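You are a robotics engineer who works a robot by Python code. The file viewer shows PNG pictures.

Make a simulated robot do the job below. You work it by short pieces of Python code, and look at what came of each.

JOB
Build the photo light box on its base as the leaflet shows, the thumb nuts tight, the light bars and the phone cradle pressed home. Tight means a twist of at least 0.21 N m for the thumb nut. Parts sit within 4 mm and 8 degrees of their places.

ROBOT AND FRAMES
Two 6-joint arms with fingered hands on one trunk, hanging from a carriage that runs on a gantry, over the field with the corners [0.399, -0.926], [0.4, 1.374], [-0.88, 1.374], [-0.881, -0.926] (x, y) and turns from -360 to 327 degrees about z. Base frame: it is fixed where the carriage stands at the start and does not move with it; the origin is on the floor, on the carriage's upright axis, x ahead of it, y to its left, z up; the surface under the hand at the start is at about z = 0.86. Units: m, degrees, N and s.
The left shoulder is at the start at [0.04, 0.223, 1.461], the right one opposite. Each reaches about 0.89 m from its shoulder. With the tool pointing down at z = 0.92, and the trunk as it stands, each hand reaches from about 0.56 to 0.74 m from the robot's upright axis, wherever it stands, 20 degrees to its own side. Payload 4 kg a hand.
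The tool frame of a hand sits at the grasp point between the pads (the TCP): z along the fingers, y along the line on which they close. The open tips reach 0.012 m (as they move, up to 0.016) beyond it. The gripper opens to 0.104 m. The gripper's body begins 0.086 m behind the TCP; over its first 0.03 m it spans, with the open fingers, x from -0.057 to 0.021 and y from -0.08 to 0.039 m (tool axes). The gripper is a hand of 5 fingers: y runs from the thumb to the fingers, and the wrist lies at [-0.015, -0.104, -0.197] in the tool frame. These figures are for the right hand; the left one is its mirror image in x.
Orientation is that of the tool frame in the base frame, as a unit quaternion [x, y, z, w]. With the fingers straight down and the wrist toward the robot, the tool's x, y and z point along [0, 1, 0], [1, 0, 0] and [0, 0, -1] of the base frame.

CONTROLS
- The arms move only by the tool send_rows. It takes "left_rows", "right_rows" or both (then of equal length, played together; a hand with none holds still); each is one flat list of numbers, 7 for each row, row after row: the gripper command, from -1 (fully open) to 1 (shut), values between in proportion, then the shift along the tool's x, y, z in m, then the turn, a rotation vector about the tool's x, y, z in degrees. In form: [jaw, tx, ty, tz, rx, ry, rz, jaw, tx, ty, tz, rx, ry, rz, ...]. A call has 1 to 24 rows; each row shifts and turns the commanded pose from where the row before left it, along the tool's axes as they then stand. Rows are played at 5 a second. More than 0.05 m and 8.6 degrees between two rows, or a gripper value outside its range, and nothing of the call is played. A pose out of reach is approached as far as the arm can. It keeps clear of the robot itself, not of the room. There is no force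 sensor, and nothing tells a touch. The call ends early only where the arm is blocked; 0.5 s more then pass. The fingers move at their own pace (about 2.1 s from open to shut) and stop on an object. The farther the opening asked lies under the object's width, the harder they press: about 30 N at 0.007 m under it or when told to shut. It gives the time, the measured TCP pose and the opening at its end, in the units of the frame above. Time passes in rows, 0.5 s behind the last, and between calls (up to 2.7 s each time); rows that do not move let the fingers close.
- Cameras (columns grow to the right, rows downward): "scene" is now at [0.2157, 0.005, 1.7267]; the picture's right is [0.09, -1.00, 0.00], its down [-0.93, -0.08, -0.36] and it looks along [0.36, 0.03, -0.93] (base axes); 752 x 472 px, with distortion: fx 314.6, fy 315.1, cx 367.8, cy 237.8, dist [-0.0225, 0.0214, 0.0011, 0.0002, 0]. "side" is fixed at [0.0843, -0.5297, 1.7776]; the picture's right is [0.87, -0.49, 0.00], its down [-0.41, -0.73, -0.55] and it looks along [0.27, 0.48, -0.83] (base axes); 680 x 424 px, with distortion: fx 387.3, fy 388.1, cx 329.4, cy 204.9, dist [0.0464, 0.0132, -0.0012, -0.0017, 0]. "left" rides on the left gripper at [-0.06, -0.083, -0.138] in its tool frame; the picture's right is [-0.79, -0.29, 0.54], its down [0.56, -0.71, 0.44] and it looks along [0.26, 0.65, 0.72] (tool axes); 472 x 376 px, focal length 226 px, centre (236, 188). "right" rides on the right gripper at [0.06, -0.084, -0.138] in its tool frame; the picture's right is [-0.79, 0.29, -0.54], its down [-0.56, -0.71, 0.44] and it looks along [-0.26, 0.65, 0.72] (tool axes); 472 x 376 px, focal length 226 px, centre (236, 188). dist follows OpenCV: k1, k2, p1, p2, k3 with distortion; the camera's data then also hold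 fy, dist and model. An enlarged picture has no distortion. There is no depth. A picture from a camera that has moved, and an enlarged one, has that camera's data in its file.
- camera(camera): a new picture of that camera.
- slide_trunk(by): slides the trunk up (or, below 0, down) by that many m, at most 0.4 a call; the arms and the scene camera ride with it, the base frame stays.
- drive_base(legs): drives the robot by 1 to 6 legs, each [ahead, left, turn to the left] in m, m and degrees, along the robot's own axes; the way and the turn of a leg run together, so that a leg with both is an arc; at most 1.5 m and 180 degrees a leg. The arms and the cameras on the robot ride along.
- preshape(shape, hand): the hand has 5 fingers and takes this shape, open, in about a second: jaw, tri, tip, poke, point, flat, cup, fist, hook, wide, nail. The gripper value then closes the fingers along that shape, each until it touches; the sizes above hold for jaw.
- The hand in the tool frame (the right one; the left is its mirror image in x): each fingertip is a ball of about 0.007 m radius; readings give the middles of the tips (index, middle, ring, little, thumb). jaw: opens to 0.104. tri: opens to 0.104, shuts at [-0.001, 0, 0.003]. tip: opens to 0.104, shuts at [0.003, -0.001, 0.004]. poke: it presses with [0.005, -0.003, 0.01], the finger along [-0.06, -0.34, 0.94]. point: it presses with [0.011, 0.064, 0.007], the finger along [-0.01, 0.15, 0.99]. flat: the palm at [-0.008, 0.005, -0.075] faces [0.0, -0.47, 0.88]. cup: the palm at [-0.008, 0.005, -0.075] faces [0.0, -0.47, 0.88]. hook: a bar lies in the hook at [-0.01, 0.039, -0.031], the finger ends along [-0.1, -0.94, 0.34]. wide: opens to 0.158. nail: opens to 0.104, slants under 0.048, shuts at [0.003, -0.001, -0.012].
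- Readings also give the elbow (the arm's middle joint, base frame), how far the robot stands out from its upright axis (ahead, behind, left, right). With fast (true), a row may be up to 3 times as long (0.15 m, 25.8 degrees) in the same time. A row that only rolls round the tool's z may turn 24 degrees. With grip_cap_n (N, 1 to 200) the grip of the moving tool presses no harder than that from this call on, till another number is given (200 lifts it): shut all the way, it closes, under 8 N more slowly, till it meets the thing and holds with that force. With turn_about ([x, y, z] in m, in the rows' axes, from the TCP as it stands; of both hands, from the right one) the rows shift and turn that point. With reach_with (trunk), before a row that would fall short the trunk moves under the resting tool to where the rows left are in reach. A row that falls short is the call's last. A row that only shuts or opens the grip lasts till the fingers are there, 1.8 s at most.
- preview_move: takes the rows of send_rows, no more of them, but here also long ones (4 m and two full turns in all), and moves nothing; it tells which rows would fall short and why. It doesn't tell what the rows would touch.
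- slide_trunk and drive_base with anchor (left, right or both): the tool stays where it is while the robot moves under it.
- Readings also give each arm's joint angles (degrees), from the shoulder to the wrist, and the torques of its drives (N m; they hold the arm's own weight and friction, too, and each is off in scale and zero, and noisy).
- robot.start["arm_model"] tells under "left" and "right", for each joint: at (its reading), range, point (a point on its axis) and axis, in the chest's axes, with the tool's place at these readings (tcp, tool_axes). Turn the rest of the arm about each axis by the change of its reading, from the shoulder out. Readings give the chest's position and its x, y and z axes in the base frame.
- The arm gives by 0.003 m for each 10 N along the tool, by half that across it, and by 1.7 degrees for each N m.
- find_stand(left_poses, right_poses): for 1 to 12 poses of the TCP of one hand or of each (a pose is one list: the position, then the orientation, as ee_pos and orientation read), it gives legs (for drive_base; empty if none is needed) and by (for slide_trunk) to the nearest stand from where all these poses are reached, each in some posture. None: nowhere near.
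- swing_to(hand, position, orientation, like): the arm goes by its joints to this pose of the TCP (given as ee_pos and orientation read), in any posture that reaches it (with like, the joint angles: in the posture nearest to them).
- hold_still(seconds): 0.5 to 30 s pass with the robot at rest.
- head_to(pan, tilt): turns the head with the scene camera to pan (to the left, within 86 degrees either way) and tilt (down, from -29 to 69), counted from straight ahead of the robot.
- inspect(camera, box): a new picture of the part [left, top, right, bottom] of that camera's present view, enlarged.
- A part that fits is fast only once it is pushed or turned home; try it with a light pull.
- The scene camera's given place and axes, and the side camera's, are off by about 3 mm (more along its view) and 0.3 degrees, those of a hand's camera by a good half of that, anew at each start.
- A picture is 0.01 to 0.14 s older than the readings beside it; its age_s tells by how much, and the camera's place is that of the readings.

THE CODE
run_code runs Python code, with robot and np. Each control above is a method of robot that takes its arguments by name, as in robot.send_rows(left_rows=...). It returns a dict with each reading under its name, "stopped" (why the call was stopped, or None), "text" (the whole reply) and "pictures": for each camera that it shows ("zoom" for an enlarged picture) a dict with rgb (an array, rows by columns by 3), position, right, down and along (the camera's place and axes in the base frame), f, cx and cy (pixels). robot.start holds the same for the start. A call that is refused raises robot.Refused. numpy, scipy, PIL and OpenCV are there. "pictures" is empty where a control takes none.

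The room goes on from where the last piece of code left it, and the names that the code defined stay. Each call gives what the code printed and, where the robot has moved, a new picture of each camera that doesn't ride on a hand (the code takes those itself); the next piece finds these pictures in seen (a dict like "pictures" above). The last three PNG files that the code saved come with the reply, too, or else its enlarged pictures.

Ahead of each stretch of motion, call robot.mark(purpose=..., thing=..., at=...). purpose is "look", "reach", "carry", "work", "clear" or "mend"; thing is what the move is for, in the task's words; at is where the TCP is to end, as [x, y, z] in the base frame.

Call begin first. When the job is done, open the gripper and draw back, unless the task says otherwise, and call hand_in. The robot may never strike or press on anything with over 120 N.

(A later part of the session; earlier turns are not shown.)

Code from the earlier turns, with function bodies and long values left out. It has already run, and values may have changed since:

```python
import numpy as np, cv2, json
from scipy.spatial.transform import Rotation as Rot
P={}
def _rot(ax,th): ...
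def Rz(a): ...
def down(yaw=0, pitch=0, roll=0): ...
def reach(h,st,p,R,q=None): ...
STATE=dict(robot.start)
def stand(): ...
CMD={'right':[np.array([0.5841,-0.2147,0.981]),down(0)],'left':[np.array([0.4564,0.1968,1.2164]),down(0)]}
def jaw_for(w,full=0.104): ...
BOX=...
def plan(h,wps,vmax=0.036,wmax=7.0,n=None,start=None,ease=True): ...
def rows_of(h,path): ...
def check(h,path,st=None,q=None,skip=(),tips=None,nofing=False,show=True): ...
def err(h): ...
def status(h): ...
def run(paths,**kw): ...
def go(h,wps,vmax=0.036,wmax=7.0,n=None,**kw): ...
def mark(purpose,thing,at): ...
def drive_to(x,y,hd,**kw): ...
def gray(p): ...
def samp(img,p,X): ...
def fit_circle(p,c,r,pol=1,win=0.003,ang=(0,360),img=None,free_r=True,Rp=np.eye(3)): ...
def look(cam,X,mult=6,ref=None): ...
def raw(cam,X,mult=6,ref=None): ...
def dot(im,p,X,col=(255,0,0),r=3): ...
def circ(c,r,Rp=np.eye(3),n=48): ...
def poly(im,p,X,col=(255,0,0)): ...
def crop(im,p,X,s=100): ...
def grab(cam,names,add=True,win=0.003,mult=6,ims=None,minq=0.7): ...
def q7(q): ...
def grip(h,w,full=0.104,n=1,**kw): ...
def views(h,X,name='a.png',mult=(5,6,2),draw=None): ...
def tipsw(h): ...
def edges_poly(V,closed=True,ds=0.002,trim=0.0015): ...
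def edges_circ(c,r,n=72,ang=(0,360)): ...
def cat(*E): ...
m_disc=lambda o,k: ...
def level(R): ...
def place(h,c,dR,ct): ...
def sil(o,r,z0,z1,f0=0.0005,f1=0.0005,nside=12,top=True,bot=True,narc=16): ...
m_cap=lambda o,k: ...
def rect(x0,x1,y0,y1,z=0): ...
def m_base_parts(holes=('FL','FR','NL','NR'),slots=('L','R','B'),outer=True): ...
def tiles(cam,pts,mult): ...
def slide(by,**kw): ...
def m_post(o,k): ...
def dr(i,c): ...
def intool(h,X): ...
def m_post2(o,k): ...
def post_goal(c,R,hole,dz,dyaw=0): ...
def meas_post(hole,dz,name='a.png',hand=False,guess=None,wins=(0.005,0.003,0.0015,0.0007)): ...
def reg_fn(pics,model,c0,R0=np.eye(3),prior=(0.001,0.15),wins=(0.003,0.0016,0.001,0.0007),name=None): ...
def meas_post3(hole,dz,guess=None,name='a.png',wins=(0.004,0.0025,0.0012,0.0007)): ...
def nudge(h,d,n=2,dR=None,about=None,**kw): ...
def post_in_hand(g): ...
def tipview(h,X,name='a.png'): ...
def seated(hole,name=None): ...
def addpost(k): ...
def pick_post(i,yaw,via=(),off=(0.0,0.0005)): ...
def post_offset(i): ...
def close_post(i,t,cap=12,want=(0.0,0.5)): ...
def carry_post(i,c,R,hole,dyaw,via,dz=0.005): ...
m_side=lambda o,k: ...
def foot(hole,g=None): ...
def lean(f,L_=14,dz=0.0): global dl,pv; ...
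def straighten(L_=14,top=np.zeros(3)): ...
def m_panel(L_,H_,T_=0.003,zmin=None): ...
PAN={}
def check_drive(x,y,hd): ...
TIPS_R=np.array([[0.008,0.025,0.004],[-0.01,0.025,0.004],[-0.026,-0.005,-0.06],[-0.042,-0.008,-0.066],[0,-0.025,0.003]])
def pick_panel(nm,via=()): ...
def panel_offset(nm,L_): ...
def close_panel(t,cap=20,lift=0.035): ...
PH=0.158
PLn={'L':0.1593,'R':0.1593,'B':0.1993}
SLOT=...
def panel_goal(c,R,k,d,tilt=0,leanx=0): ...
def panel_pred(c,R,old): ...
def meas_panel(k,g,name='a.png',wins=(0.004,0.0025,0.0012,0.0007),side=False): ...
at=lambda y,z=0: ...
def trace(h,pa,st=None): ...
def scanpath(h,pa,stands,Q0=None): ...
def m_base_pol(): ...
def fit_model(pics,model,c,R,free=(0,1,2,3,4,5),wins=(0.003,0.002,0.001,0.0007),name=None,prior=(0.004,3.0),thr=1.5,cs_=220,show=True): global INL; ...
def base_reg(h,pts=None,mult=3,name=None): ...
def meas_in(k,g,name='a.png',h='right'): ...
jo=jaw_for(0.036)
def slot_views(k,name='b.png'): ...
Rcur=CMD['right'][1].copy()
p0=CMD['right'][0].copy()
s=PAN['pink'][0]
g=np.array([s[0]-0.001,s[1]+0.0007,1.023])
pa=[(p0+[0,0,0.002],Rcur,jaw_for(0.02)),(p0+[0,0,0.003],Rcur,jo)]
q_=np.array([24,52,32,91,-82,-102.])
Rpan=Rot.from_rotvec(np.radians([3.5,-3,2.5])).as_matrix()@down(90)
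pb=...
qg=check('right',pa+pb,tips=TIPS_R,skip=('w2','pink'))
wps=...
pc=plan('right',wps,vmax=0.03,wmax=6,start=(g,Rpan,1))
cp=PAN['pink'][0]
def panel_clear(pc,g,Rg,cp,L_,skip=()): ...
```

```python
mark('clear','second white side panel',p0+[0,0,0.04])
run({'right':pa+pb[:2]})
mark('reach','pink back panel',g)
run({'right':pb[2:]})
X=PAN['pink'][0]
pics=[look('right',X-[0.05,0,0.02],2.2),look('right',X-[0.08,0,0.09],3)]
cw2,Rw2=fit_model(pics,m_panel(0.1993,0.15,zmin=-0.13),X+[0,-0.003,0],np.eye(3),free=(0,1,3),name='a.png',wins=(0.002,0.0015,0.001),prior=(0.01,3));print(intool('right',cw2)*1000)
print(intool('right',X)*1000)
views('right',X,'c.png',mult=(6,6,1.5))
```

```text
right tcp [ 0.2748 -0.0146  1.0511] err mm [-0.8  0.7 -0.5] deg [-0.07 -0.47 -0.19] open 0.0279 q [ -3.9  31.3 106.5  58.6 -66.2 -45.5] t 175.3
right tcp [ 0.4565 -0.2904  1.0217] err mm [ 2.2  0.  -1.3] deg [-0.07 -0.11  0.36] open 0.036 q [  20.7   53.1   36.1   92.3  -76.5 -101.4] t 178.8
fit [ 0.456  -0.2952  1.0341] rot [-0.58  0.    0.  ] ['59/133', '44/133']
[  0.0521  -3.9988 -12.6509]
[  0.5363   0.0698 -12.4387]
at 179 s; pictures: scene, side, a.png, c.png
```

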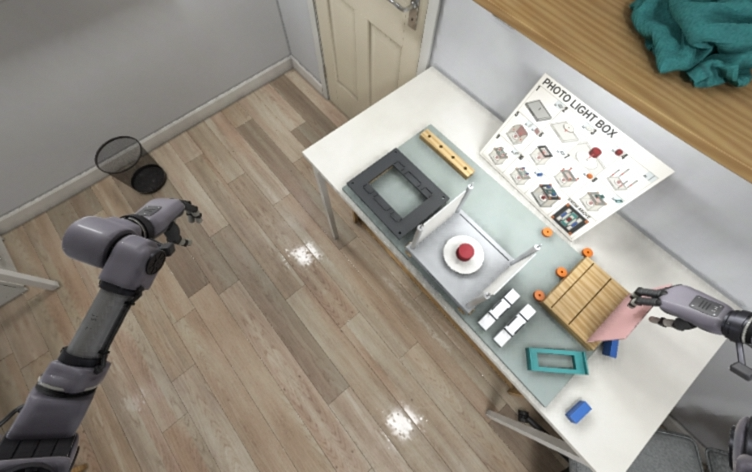

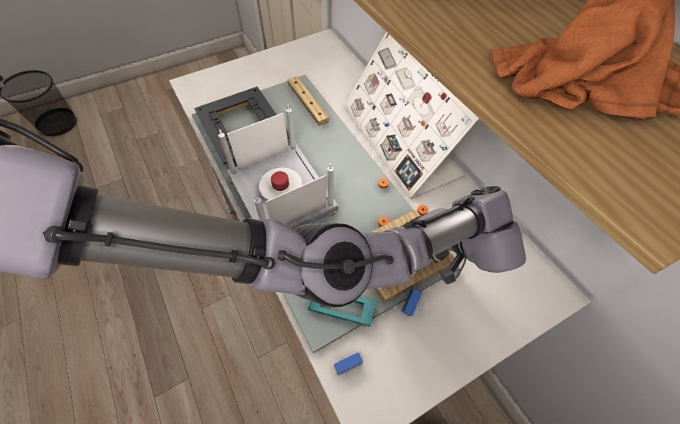

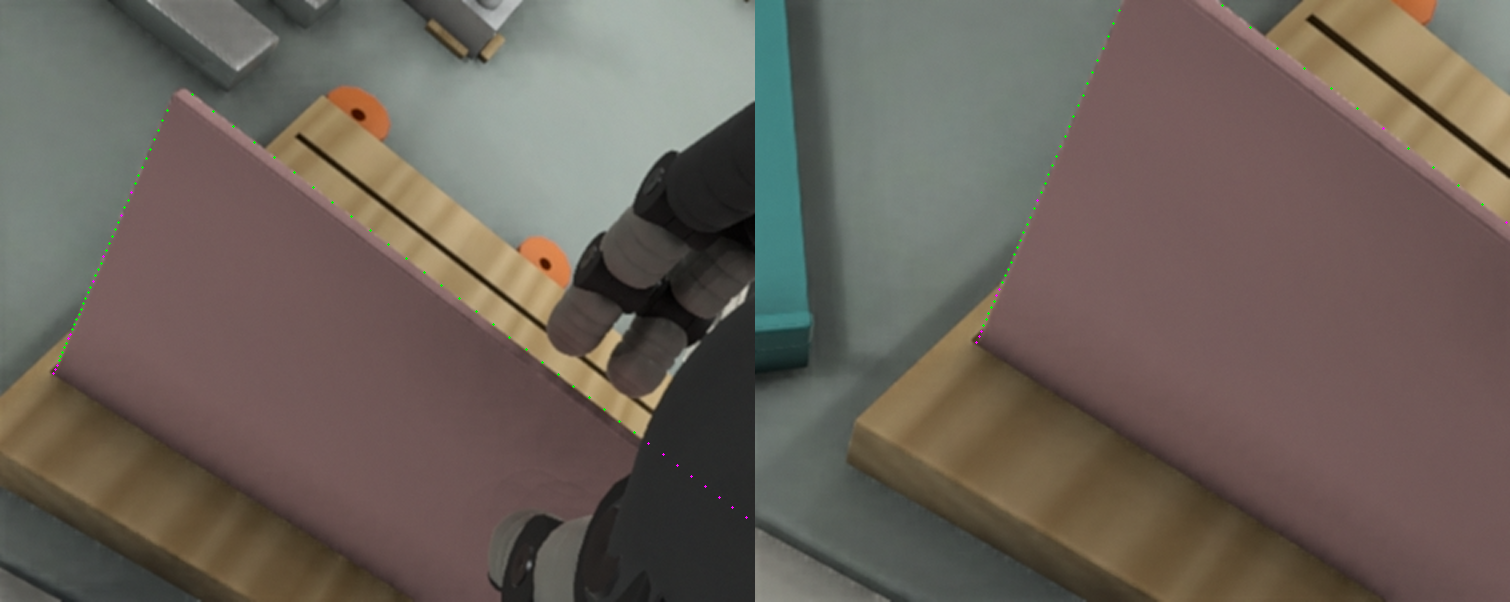

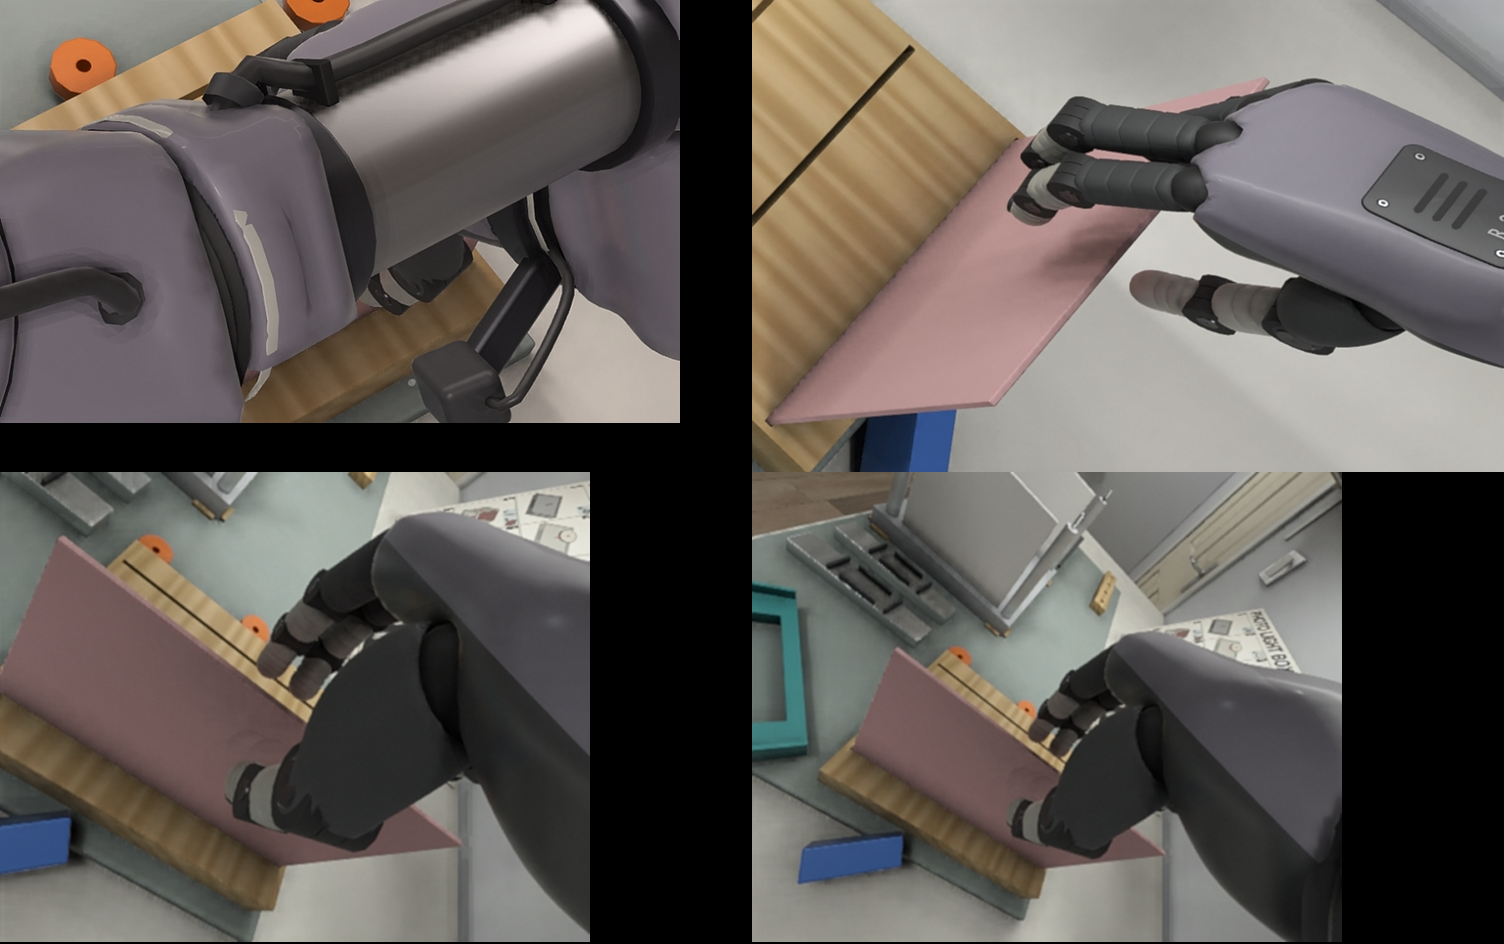

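```python
P['blk_r']=[look('right',[0.35,-0.345,0.88],3),look('right',[0.28,-0.28,0.885],2)]
close_panel(-0.3)
del BOX['pink']
g=CMD['right'][0].copy();old=[g.copy(),Rpan.copy()]
wps=[(g+[0,0,0.020],Rpan,1),(g+[0,0,0.042],Rpan,1),(np.array([0.468,-0.17,1.067]),Rz(-18)@Rpan,1),(np.array([0.487,-0.01,1.067]),Rz(-60)@Rpan,1),(np.array([0.45,0.093,1.065]),Rz(-88)@Rpan,1),(np.array([0.397,0.099,1.06]),Rz(-90)@Rpan,1)]
pc=plan('right',wps,vmax=0.03,wmax=6)
check('right',pc,tips=TIPS_R)
panel_clear(pc[8:],g,Rpan,cp,0.2,skip=('table','rack','base'))
```

```text
right tcp [ 0.4562 -0.2904  1.0213] err mm [ 1.9  0.3 -1.7] deg [-0.07 -0.11  0.36] open 0.0003 q [  20.4   53.1   36.4   92.4  -76.4 -101.3] t 181.9
[[0.0055, 0.0051, 0.0038], [-0.0094, 0.0045, 0.0032], [-0.0263, -0.0066, -0.0624], [-0.0419, -0.0087, -0.0671], [0.0003, -0.0069, 0.0017]]
right 26 rows; joint margin (21.0, 25, array([ 26.,  -2.,  67., -33., -66.,  48.])) clear (0.059, 'shelf', 'wmotor', 19) max step 9.7 end [ 26.  -2.  67. -33. -66.  48.]
0 [ 0.466 -0.184  1.067] (0.121, 'leaf0')
1 [ 0.469 -0.16   1.067] (0.101, 'postFR')
2 [ 0.472 -0.138  1.067] (0.071, 'postFR')
3 [ 0.476 -0.117  1.067] (0.043, 'postFR')
4 [ 0.479 -0.097  1.067] (0.024, 'postFR')
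5 [ 0.482 -0.077  1.067] (0.028, 'postFR')
6 [ 0.484 -0.058  1.067] (0.044, 'postFR')
7 [ 0.486 -0.038  1.067] (0.05, 'leaf0')
8 [ 0.487 -0.019  1.067] (0.051, 'leaf0')
9 [0.486 0.001 1.067] (0.059, 'leaf0')
10 [0.483 0.025 1.067] (0.071, 'leaf0')
11 [0.477 0.049 1.067] (0.085, 'leaf0')
12 [0.468 0.071 1.066] (0.079, 'postFL')
13 [0.458 0.087 1.065] (0.072, 'postFL')
14 [0.446 0.094 1.065] (0.065, 'postFL')
15 [0.425 0.098 1.063] (0.045, 'postFL')
16 [0.404 0.099 1.061] (0.025, 'postFL')
17 [0.397 0.099 1.06 ] (0.019, 'postFR')
at 182 s; pictures: scene, side, 1125_zoom.png, 1127_zoom.png
```

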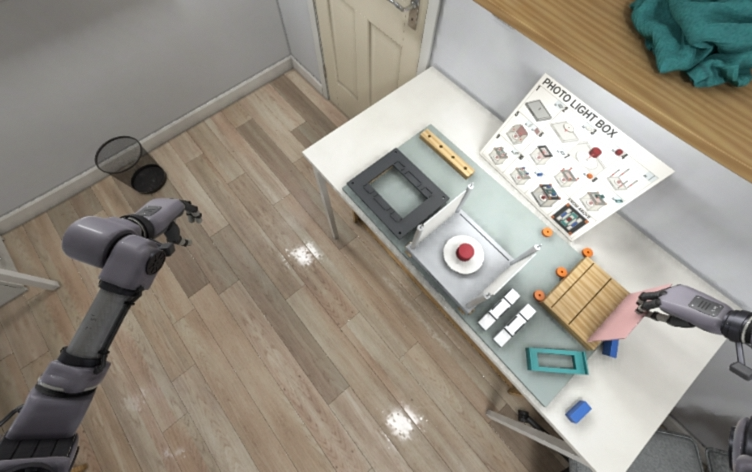

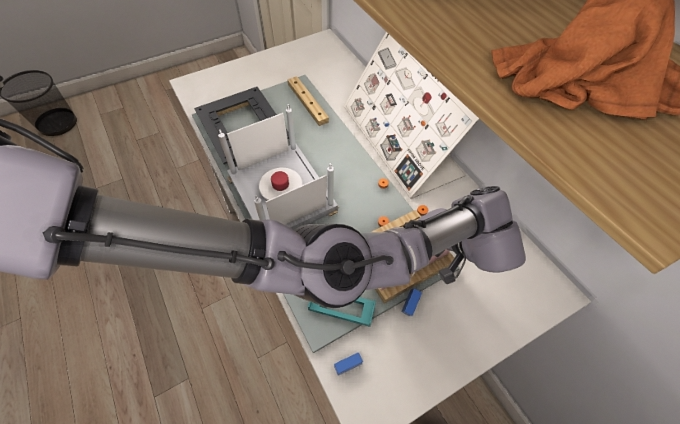

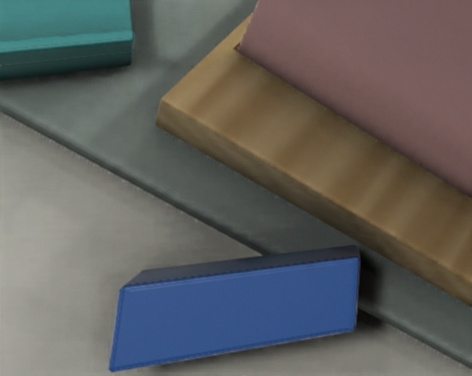

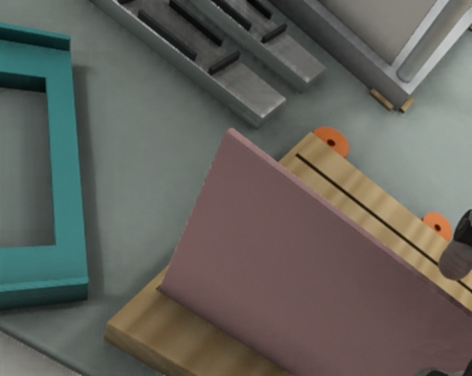

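```python
mark('carry','pink back panel',[0.371,0.099,1.031])
run({'right':pc})
c,R=meas_panel('B',panel_pred(cp,np.eye(3),old),side=True,wins=(0.008,0.005,0.0025,0.0012,0.0007))
```

```text
right tcp [0.3956 0.0985 1.057 ] err mm [-1.4 -0.5 -3. ] deg [ 0.24 -0.38  0.35] open 0.0003 q [ 25.3  -2.1  67.1 -33.3 -65.2  48.4] t 188.2
  camera off by [-0.5  0.3 -0.6] [ 0.02  0.09 -0.09]
  inliers 363
fit [0.3927 0.0957 1.0686] rot [ -0.52   2.32 -91.68] ['67/219', '91/219', '65/219', '51/219', '115/219']
corner A [-0.22 19.56 13.67] corner B [-0.35 13.61  9.79] top [  2.9  21.5 169.6]
at 188 s; pictures: scene, side, a.png
```

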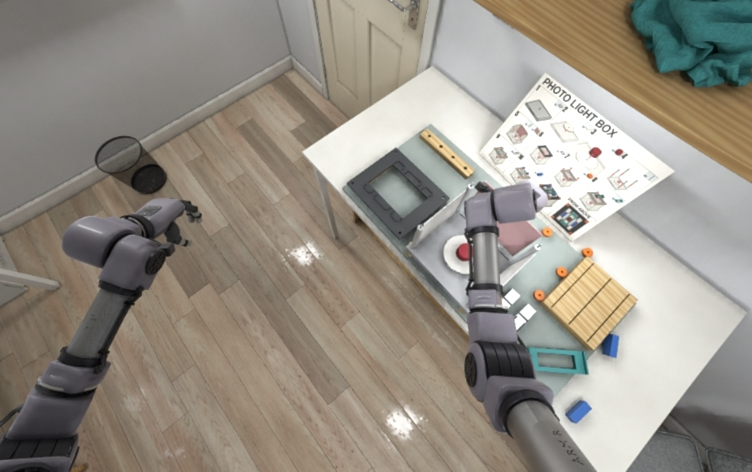

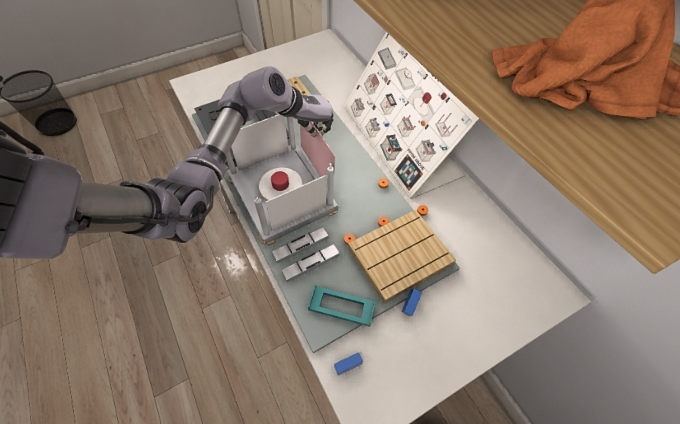

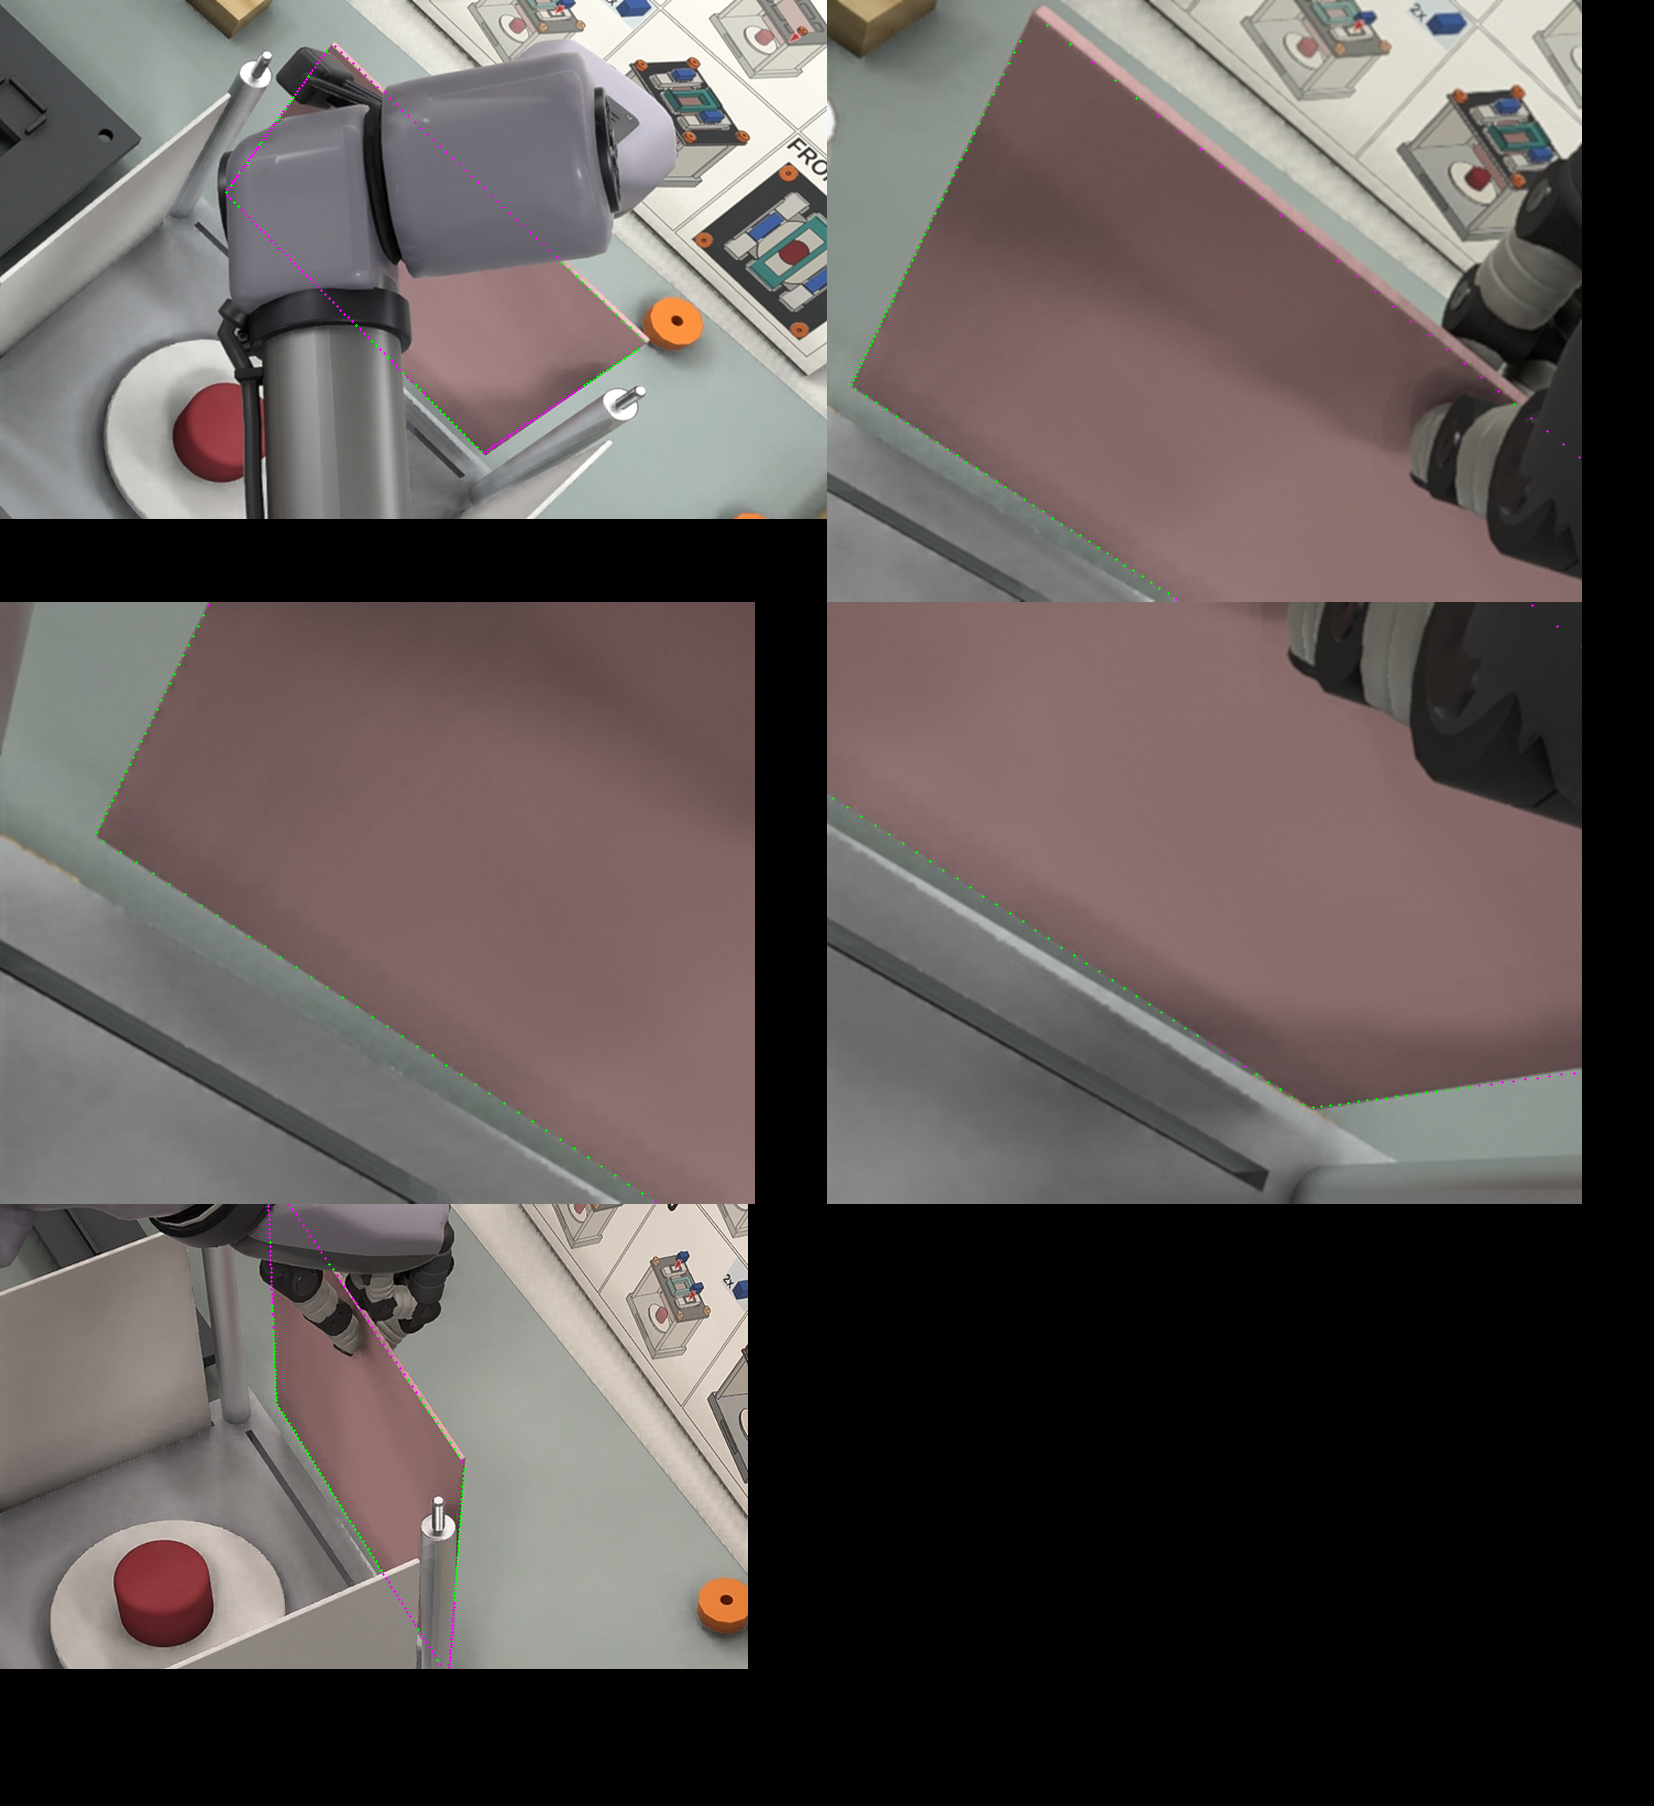

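```python
c,R=meas_panel('B',(c+[0.0018,0,0.0005],_rot([0,1,0],np.radians(0.6))@R),side=True,wins=(0.0012,0.001,0.0007))
```

```text
camera off by [-0.5  0.3 -0.7] [ 0.    0.13 -0.1 ]
  inliers 371
fit [0.3941 0.0963 1.0696] rot [ -1.22   2.59 -91.68] ['41/219', '89/219', '65/219', '62/219', '107/219']
corner A [-0.11 19.3  14.19] corner B [-0.22 13.35 11.31] top [  2.3  22.9 170.6]
at 188 s; pictures: a.png
```

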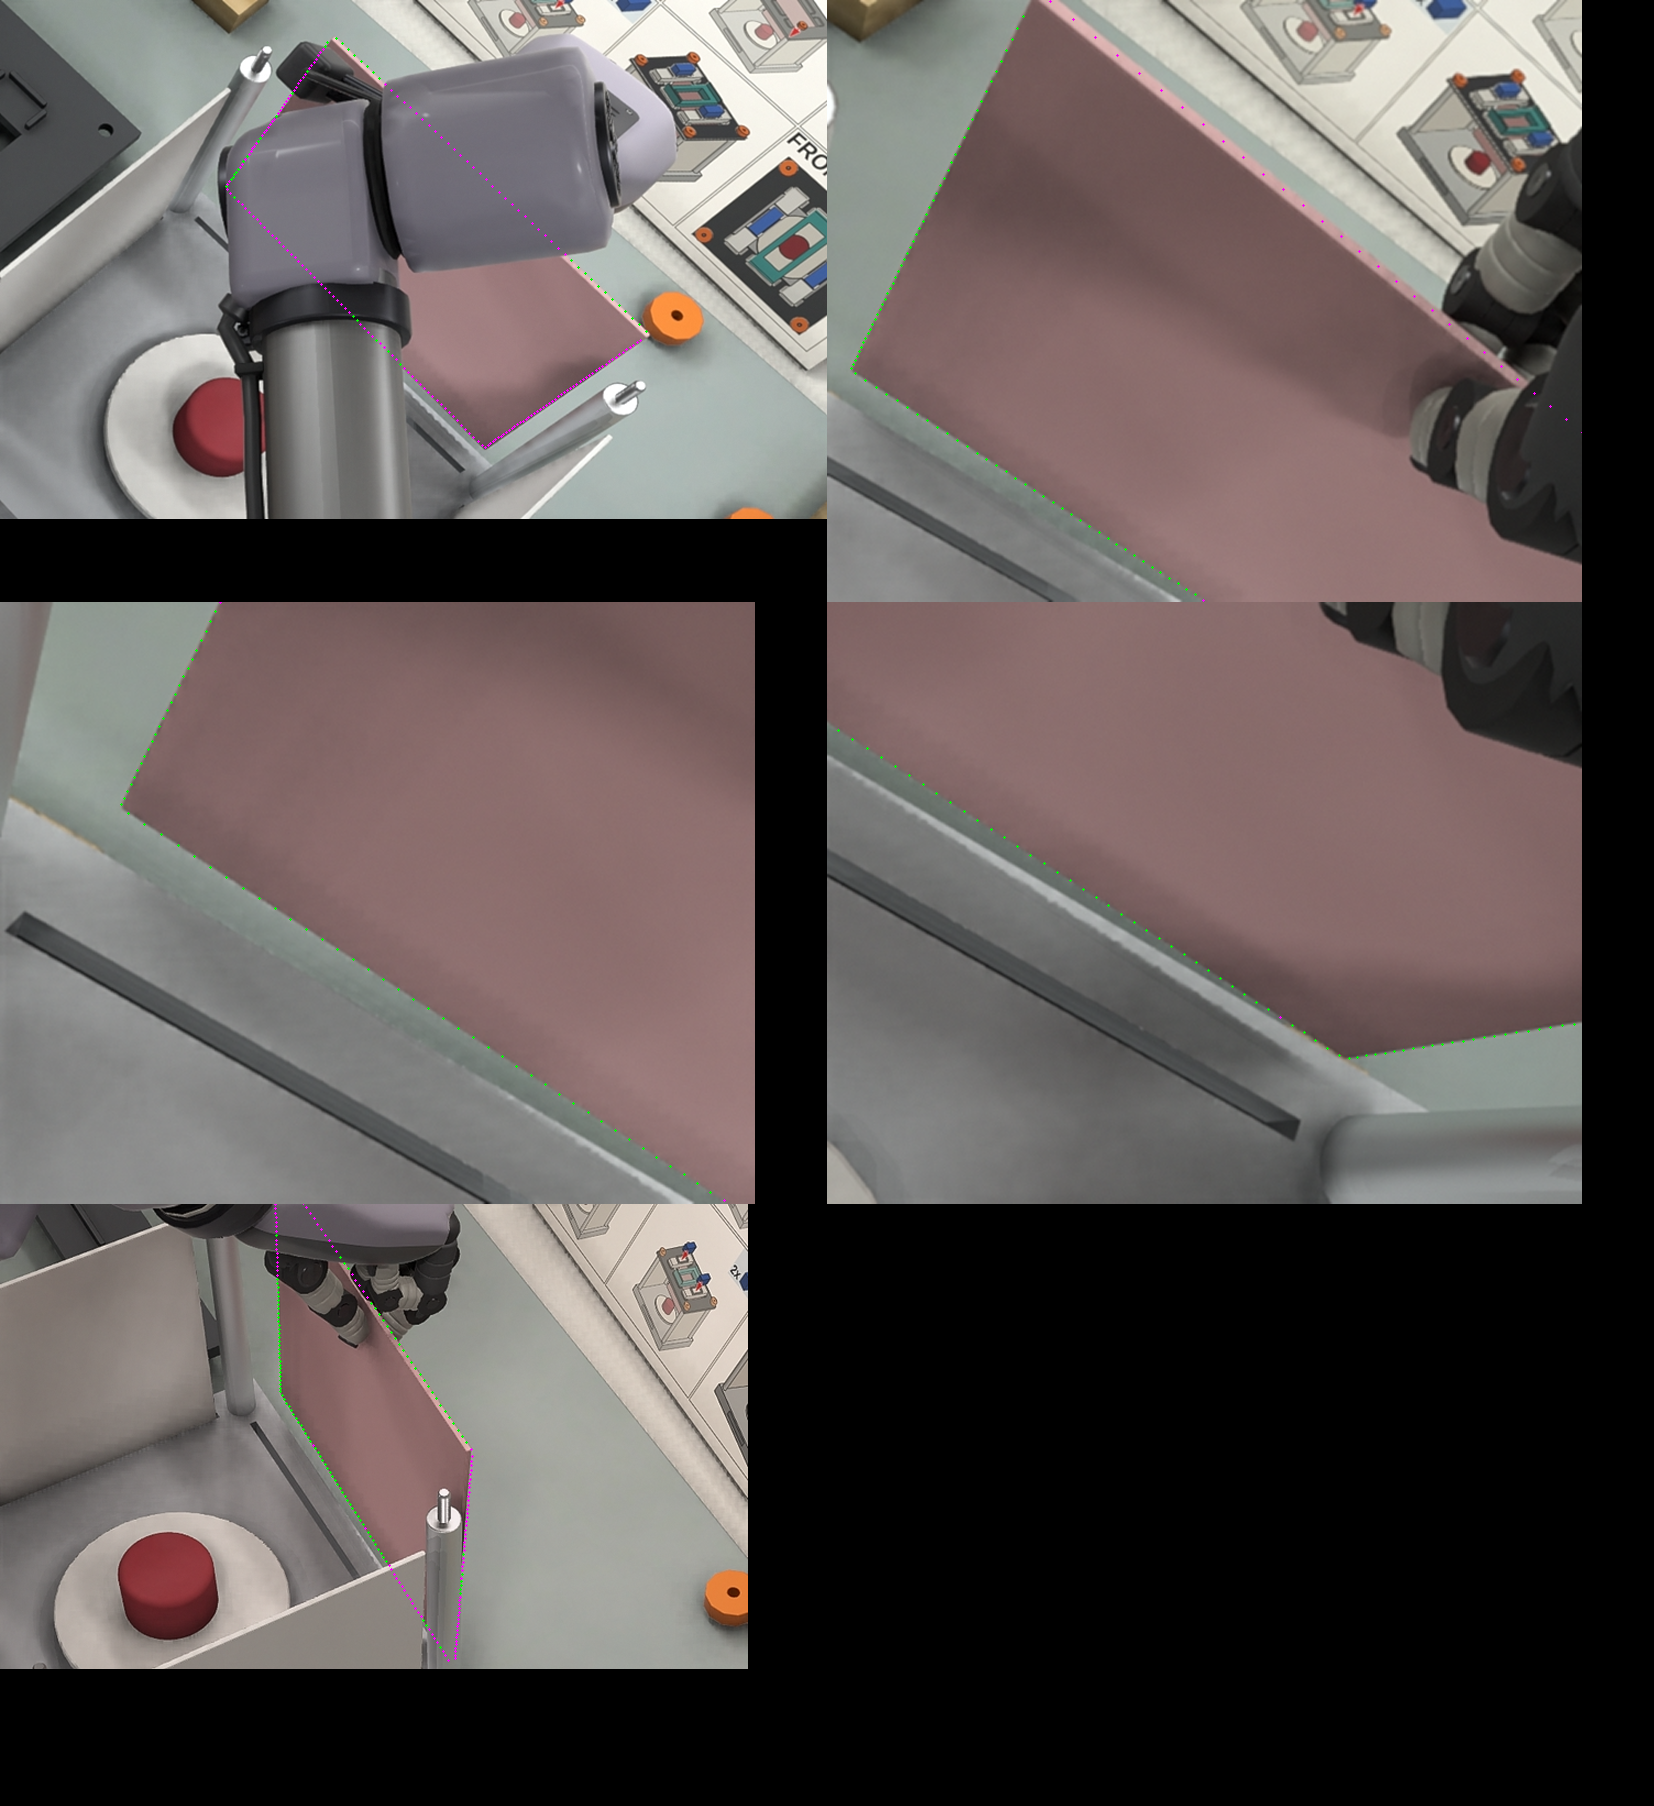

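```python
old=[CMD['right'][0].copy(),CMD['right'][1].copy()]
wa=panel_goal(c,R,'B',(2,10,9),tilt=0.8);w=panel_goal(c,R,'B',(2.2,0.2,2.5),tilt=1.3)
go('right',[wa,w],n=5)
c,R=meas_panel('B',panel_pred(c,R,old),side=True,wins=(0.0025,0.0015,0.001,0.0007))
slot_views('B')
```

```text
right tcp [0.3737 0.1022 1.0503] err mm [-0.9 -0.3 -1.9] deg [ 0.24 -0.35 -0.14] open 0.0003 q [ 22.2  -5.   68.7 -39.5 -63.7  49. ] t 189.6
  camera off by [-1.  -0.8 -0.7] [ 0.02 -0.07 -0.01]
  inliers 248
fit [0.3693 0.0995 1.0637] rot [ -1.21  -0.75 -90.32] ['82/219', '112/219', '62/219', '48/219', '96/219']
corner A [ 2.59 -2.13  4.6 ] corner B [ 2.54 -3.23  8.95] top [ -0.9  -1.9 164.7]
at 190 s; pictures: scene, side, a.png, b.png
```

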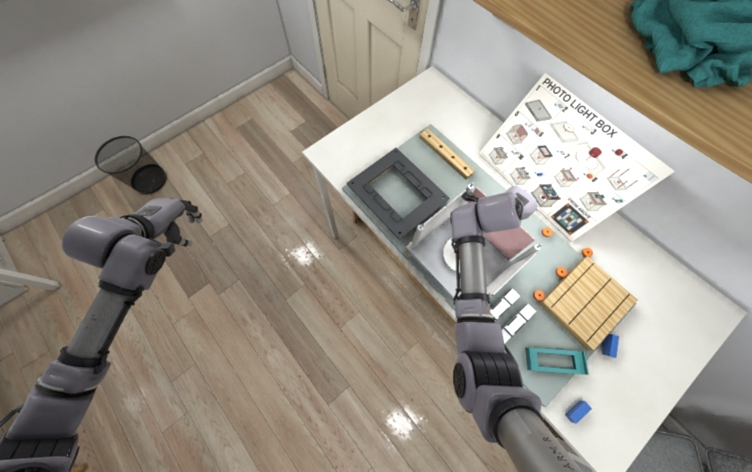

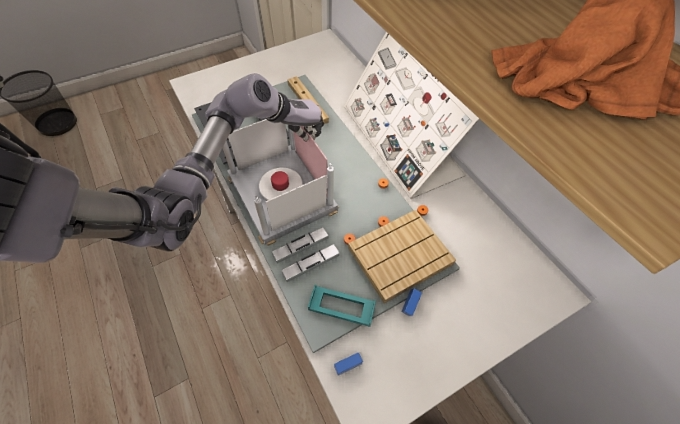

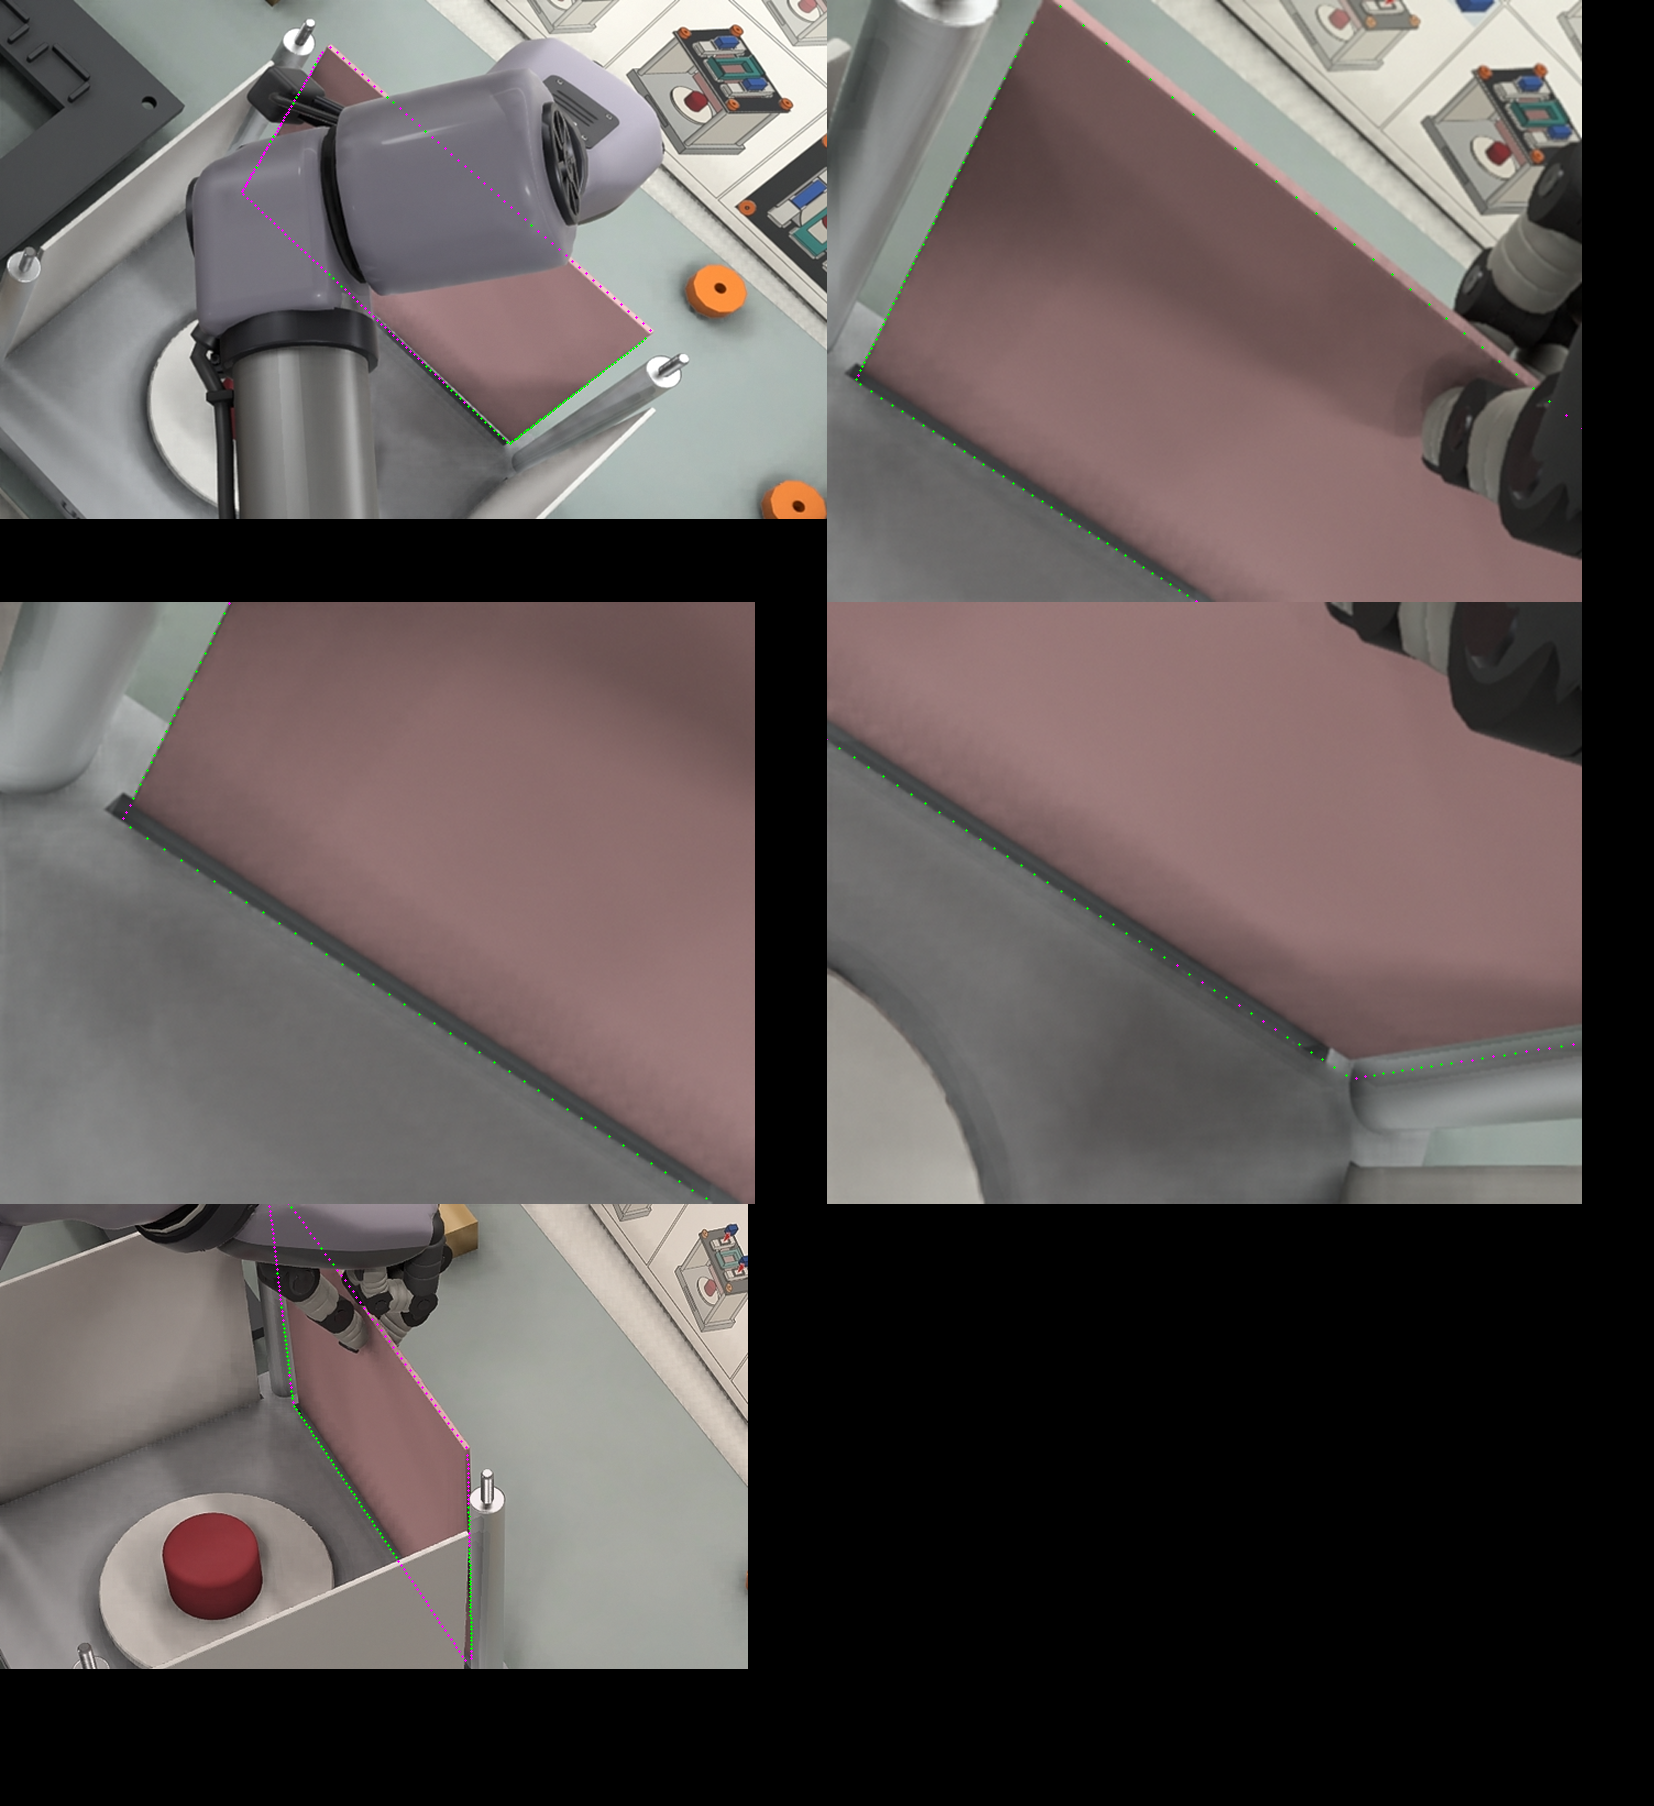

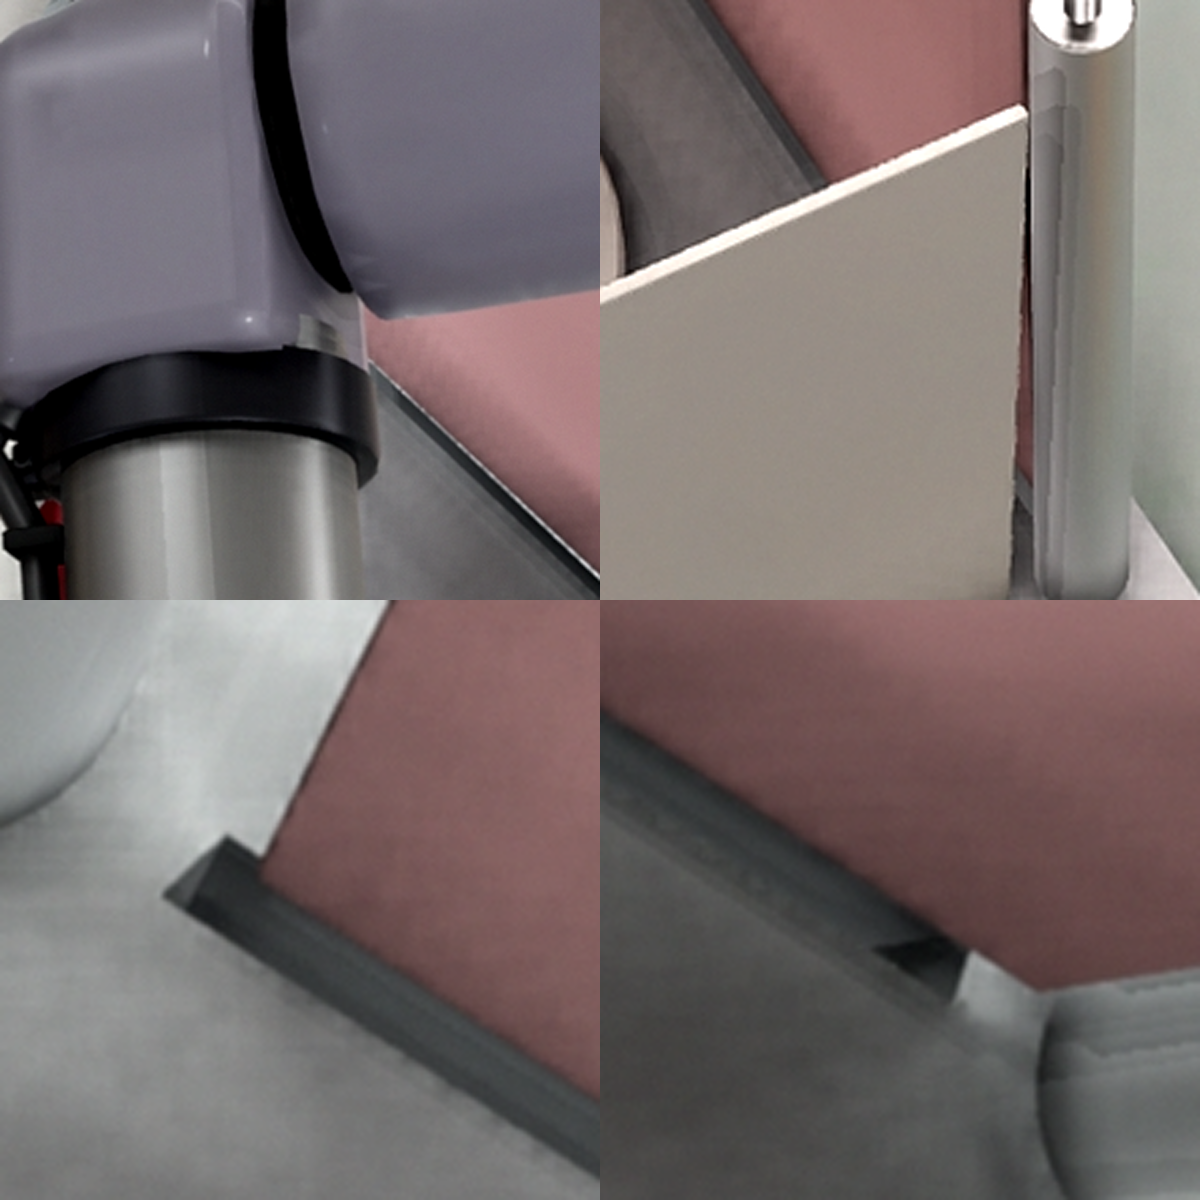

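```python
def chan(p,fn):
    q=dict(p);im=fn(p['rgb'].astype(np.float32));q['rgb']=np.repeat(np.clip(im,0,255).astype(np.uint8)[...,None],3,2);return q
pinkf=lambda a:np.clip((a[...,0]-(a[...,1]+a[...,2])/2)/(a.mean(2)+10),0,0.22)*900
def meas_pink(g,name='a.png',wins=(0.004,0.0025,0.0012,0.0007),zmin=None):
    s,Rs=SLOT['B'];L_=PLn['B'];c,R=g;f=base_reg('right')
    pics=[look('scene',c-[0,0,0.09],5),f(look('right',c+R@[-0.06,0,-0.05],2.3)),f(look('right',c+R@[-0.07,0,-0.14],4)),f(look('right',c+R@[0.06,0,-0.14],4)),look('side',c-[0,0,0.09],5)]
    c,R=fit_model([chan(p,pinkf) for p in pics],m_panel(L_,PH,0.003,zmin),c,R,wins=wins,name=name)
    loc=lambda v:(Rs.T@(c+R@v-s)*1000)
    print('corner A',(loc([-L_/2,0,-PH])+[L_*500,0,0]).round(2),'corner B',(loc([L_/2,0,-PH])-[L_*500,0,0]).round(2),'top',loc([0,0,0]).round(1));return c,R
c,R=meas_pink((c+[0.002,0,0],R))
```

```text
camera off by [-1.  -0.8 -0.7] [ 0.04 -0.1  -0.01]
  inliers 251
fit [0.3717 0.0995 1.0627] rot [ -0.68  -0.6  -90.37] ['64/219', '92/219', '57/219', '61/219', '105/219']
corner A [1.39 1.12 4.27] corner B [ 1.37 -0.19  7.1 ] top [ -0.9   0.6 163.7]
at 190 s; pictures: a.png
```

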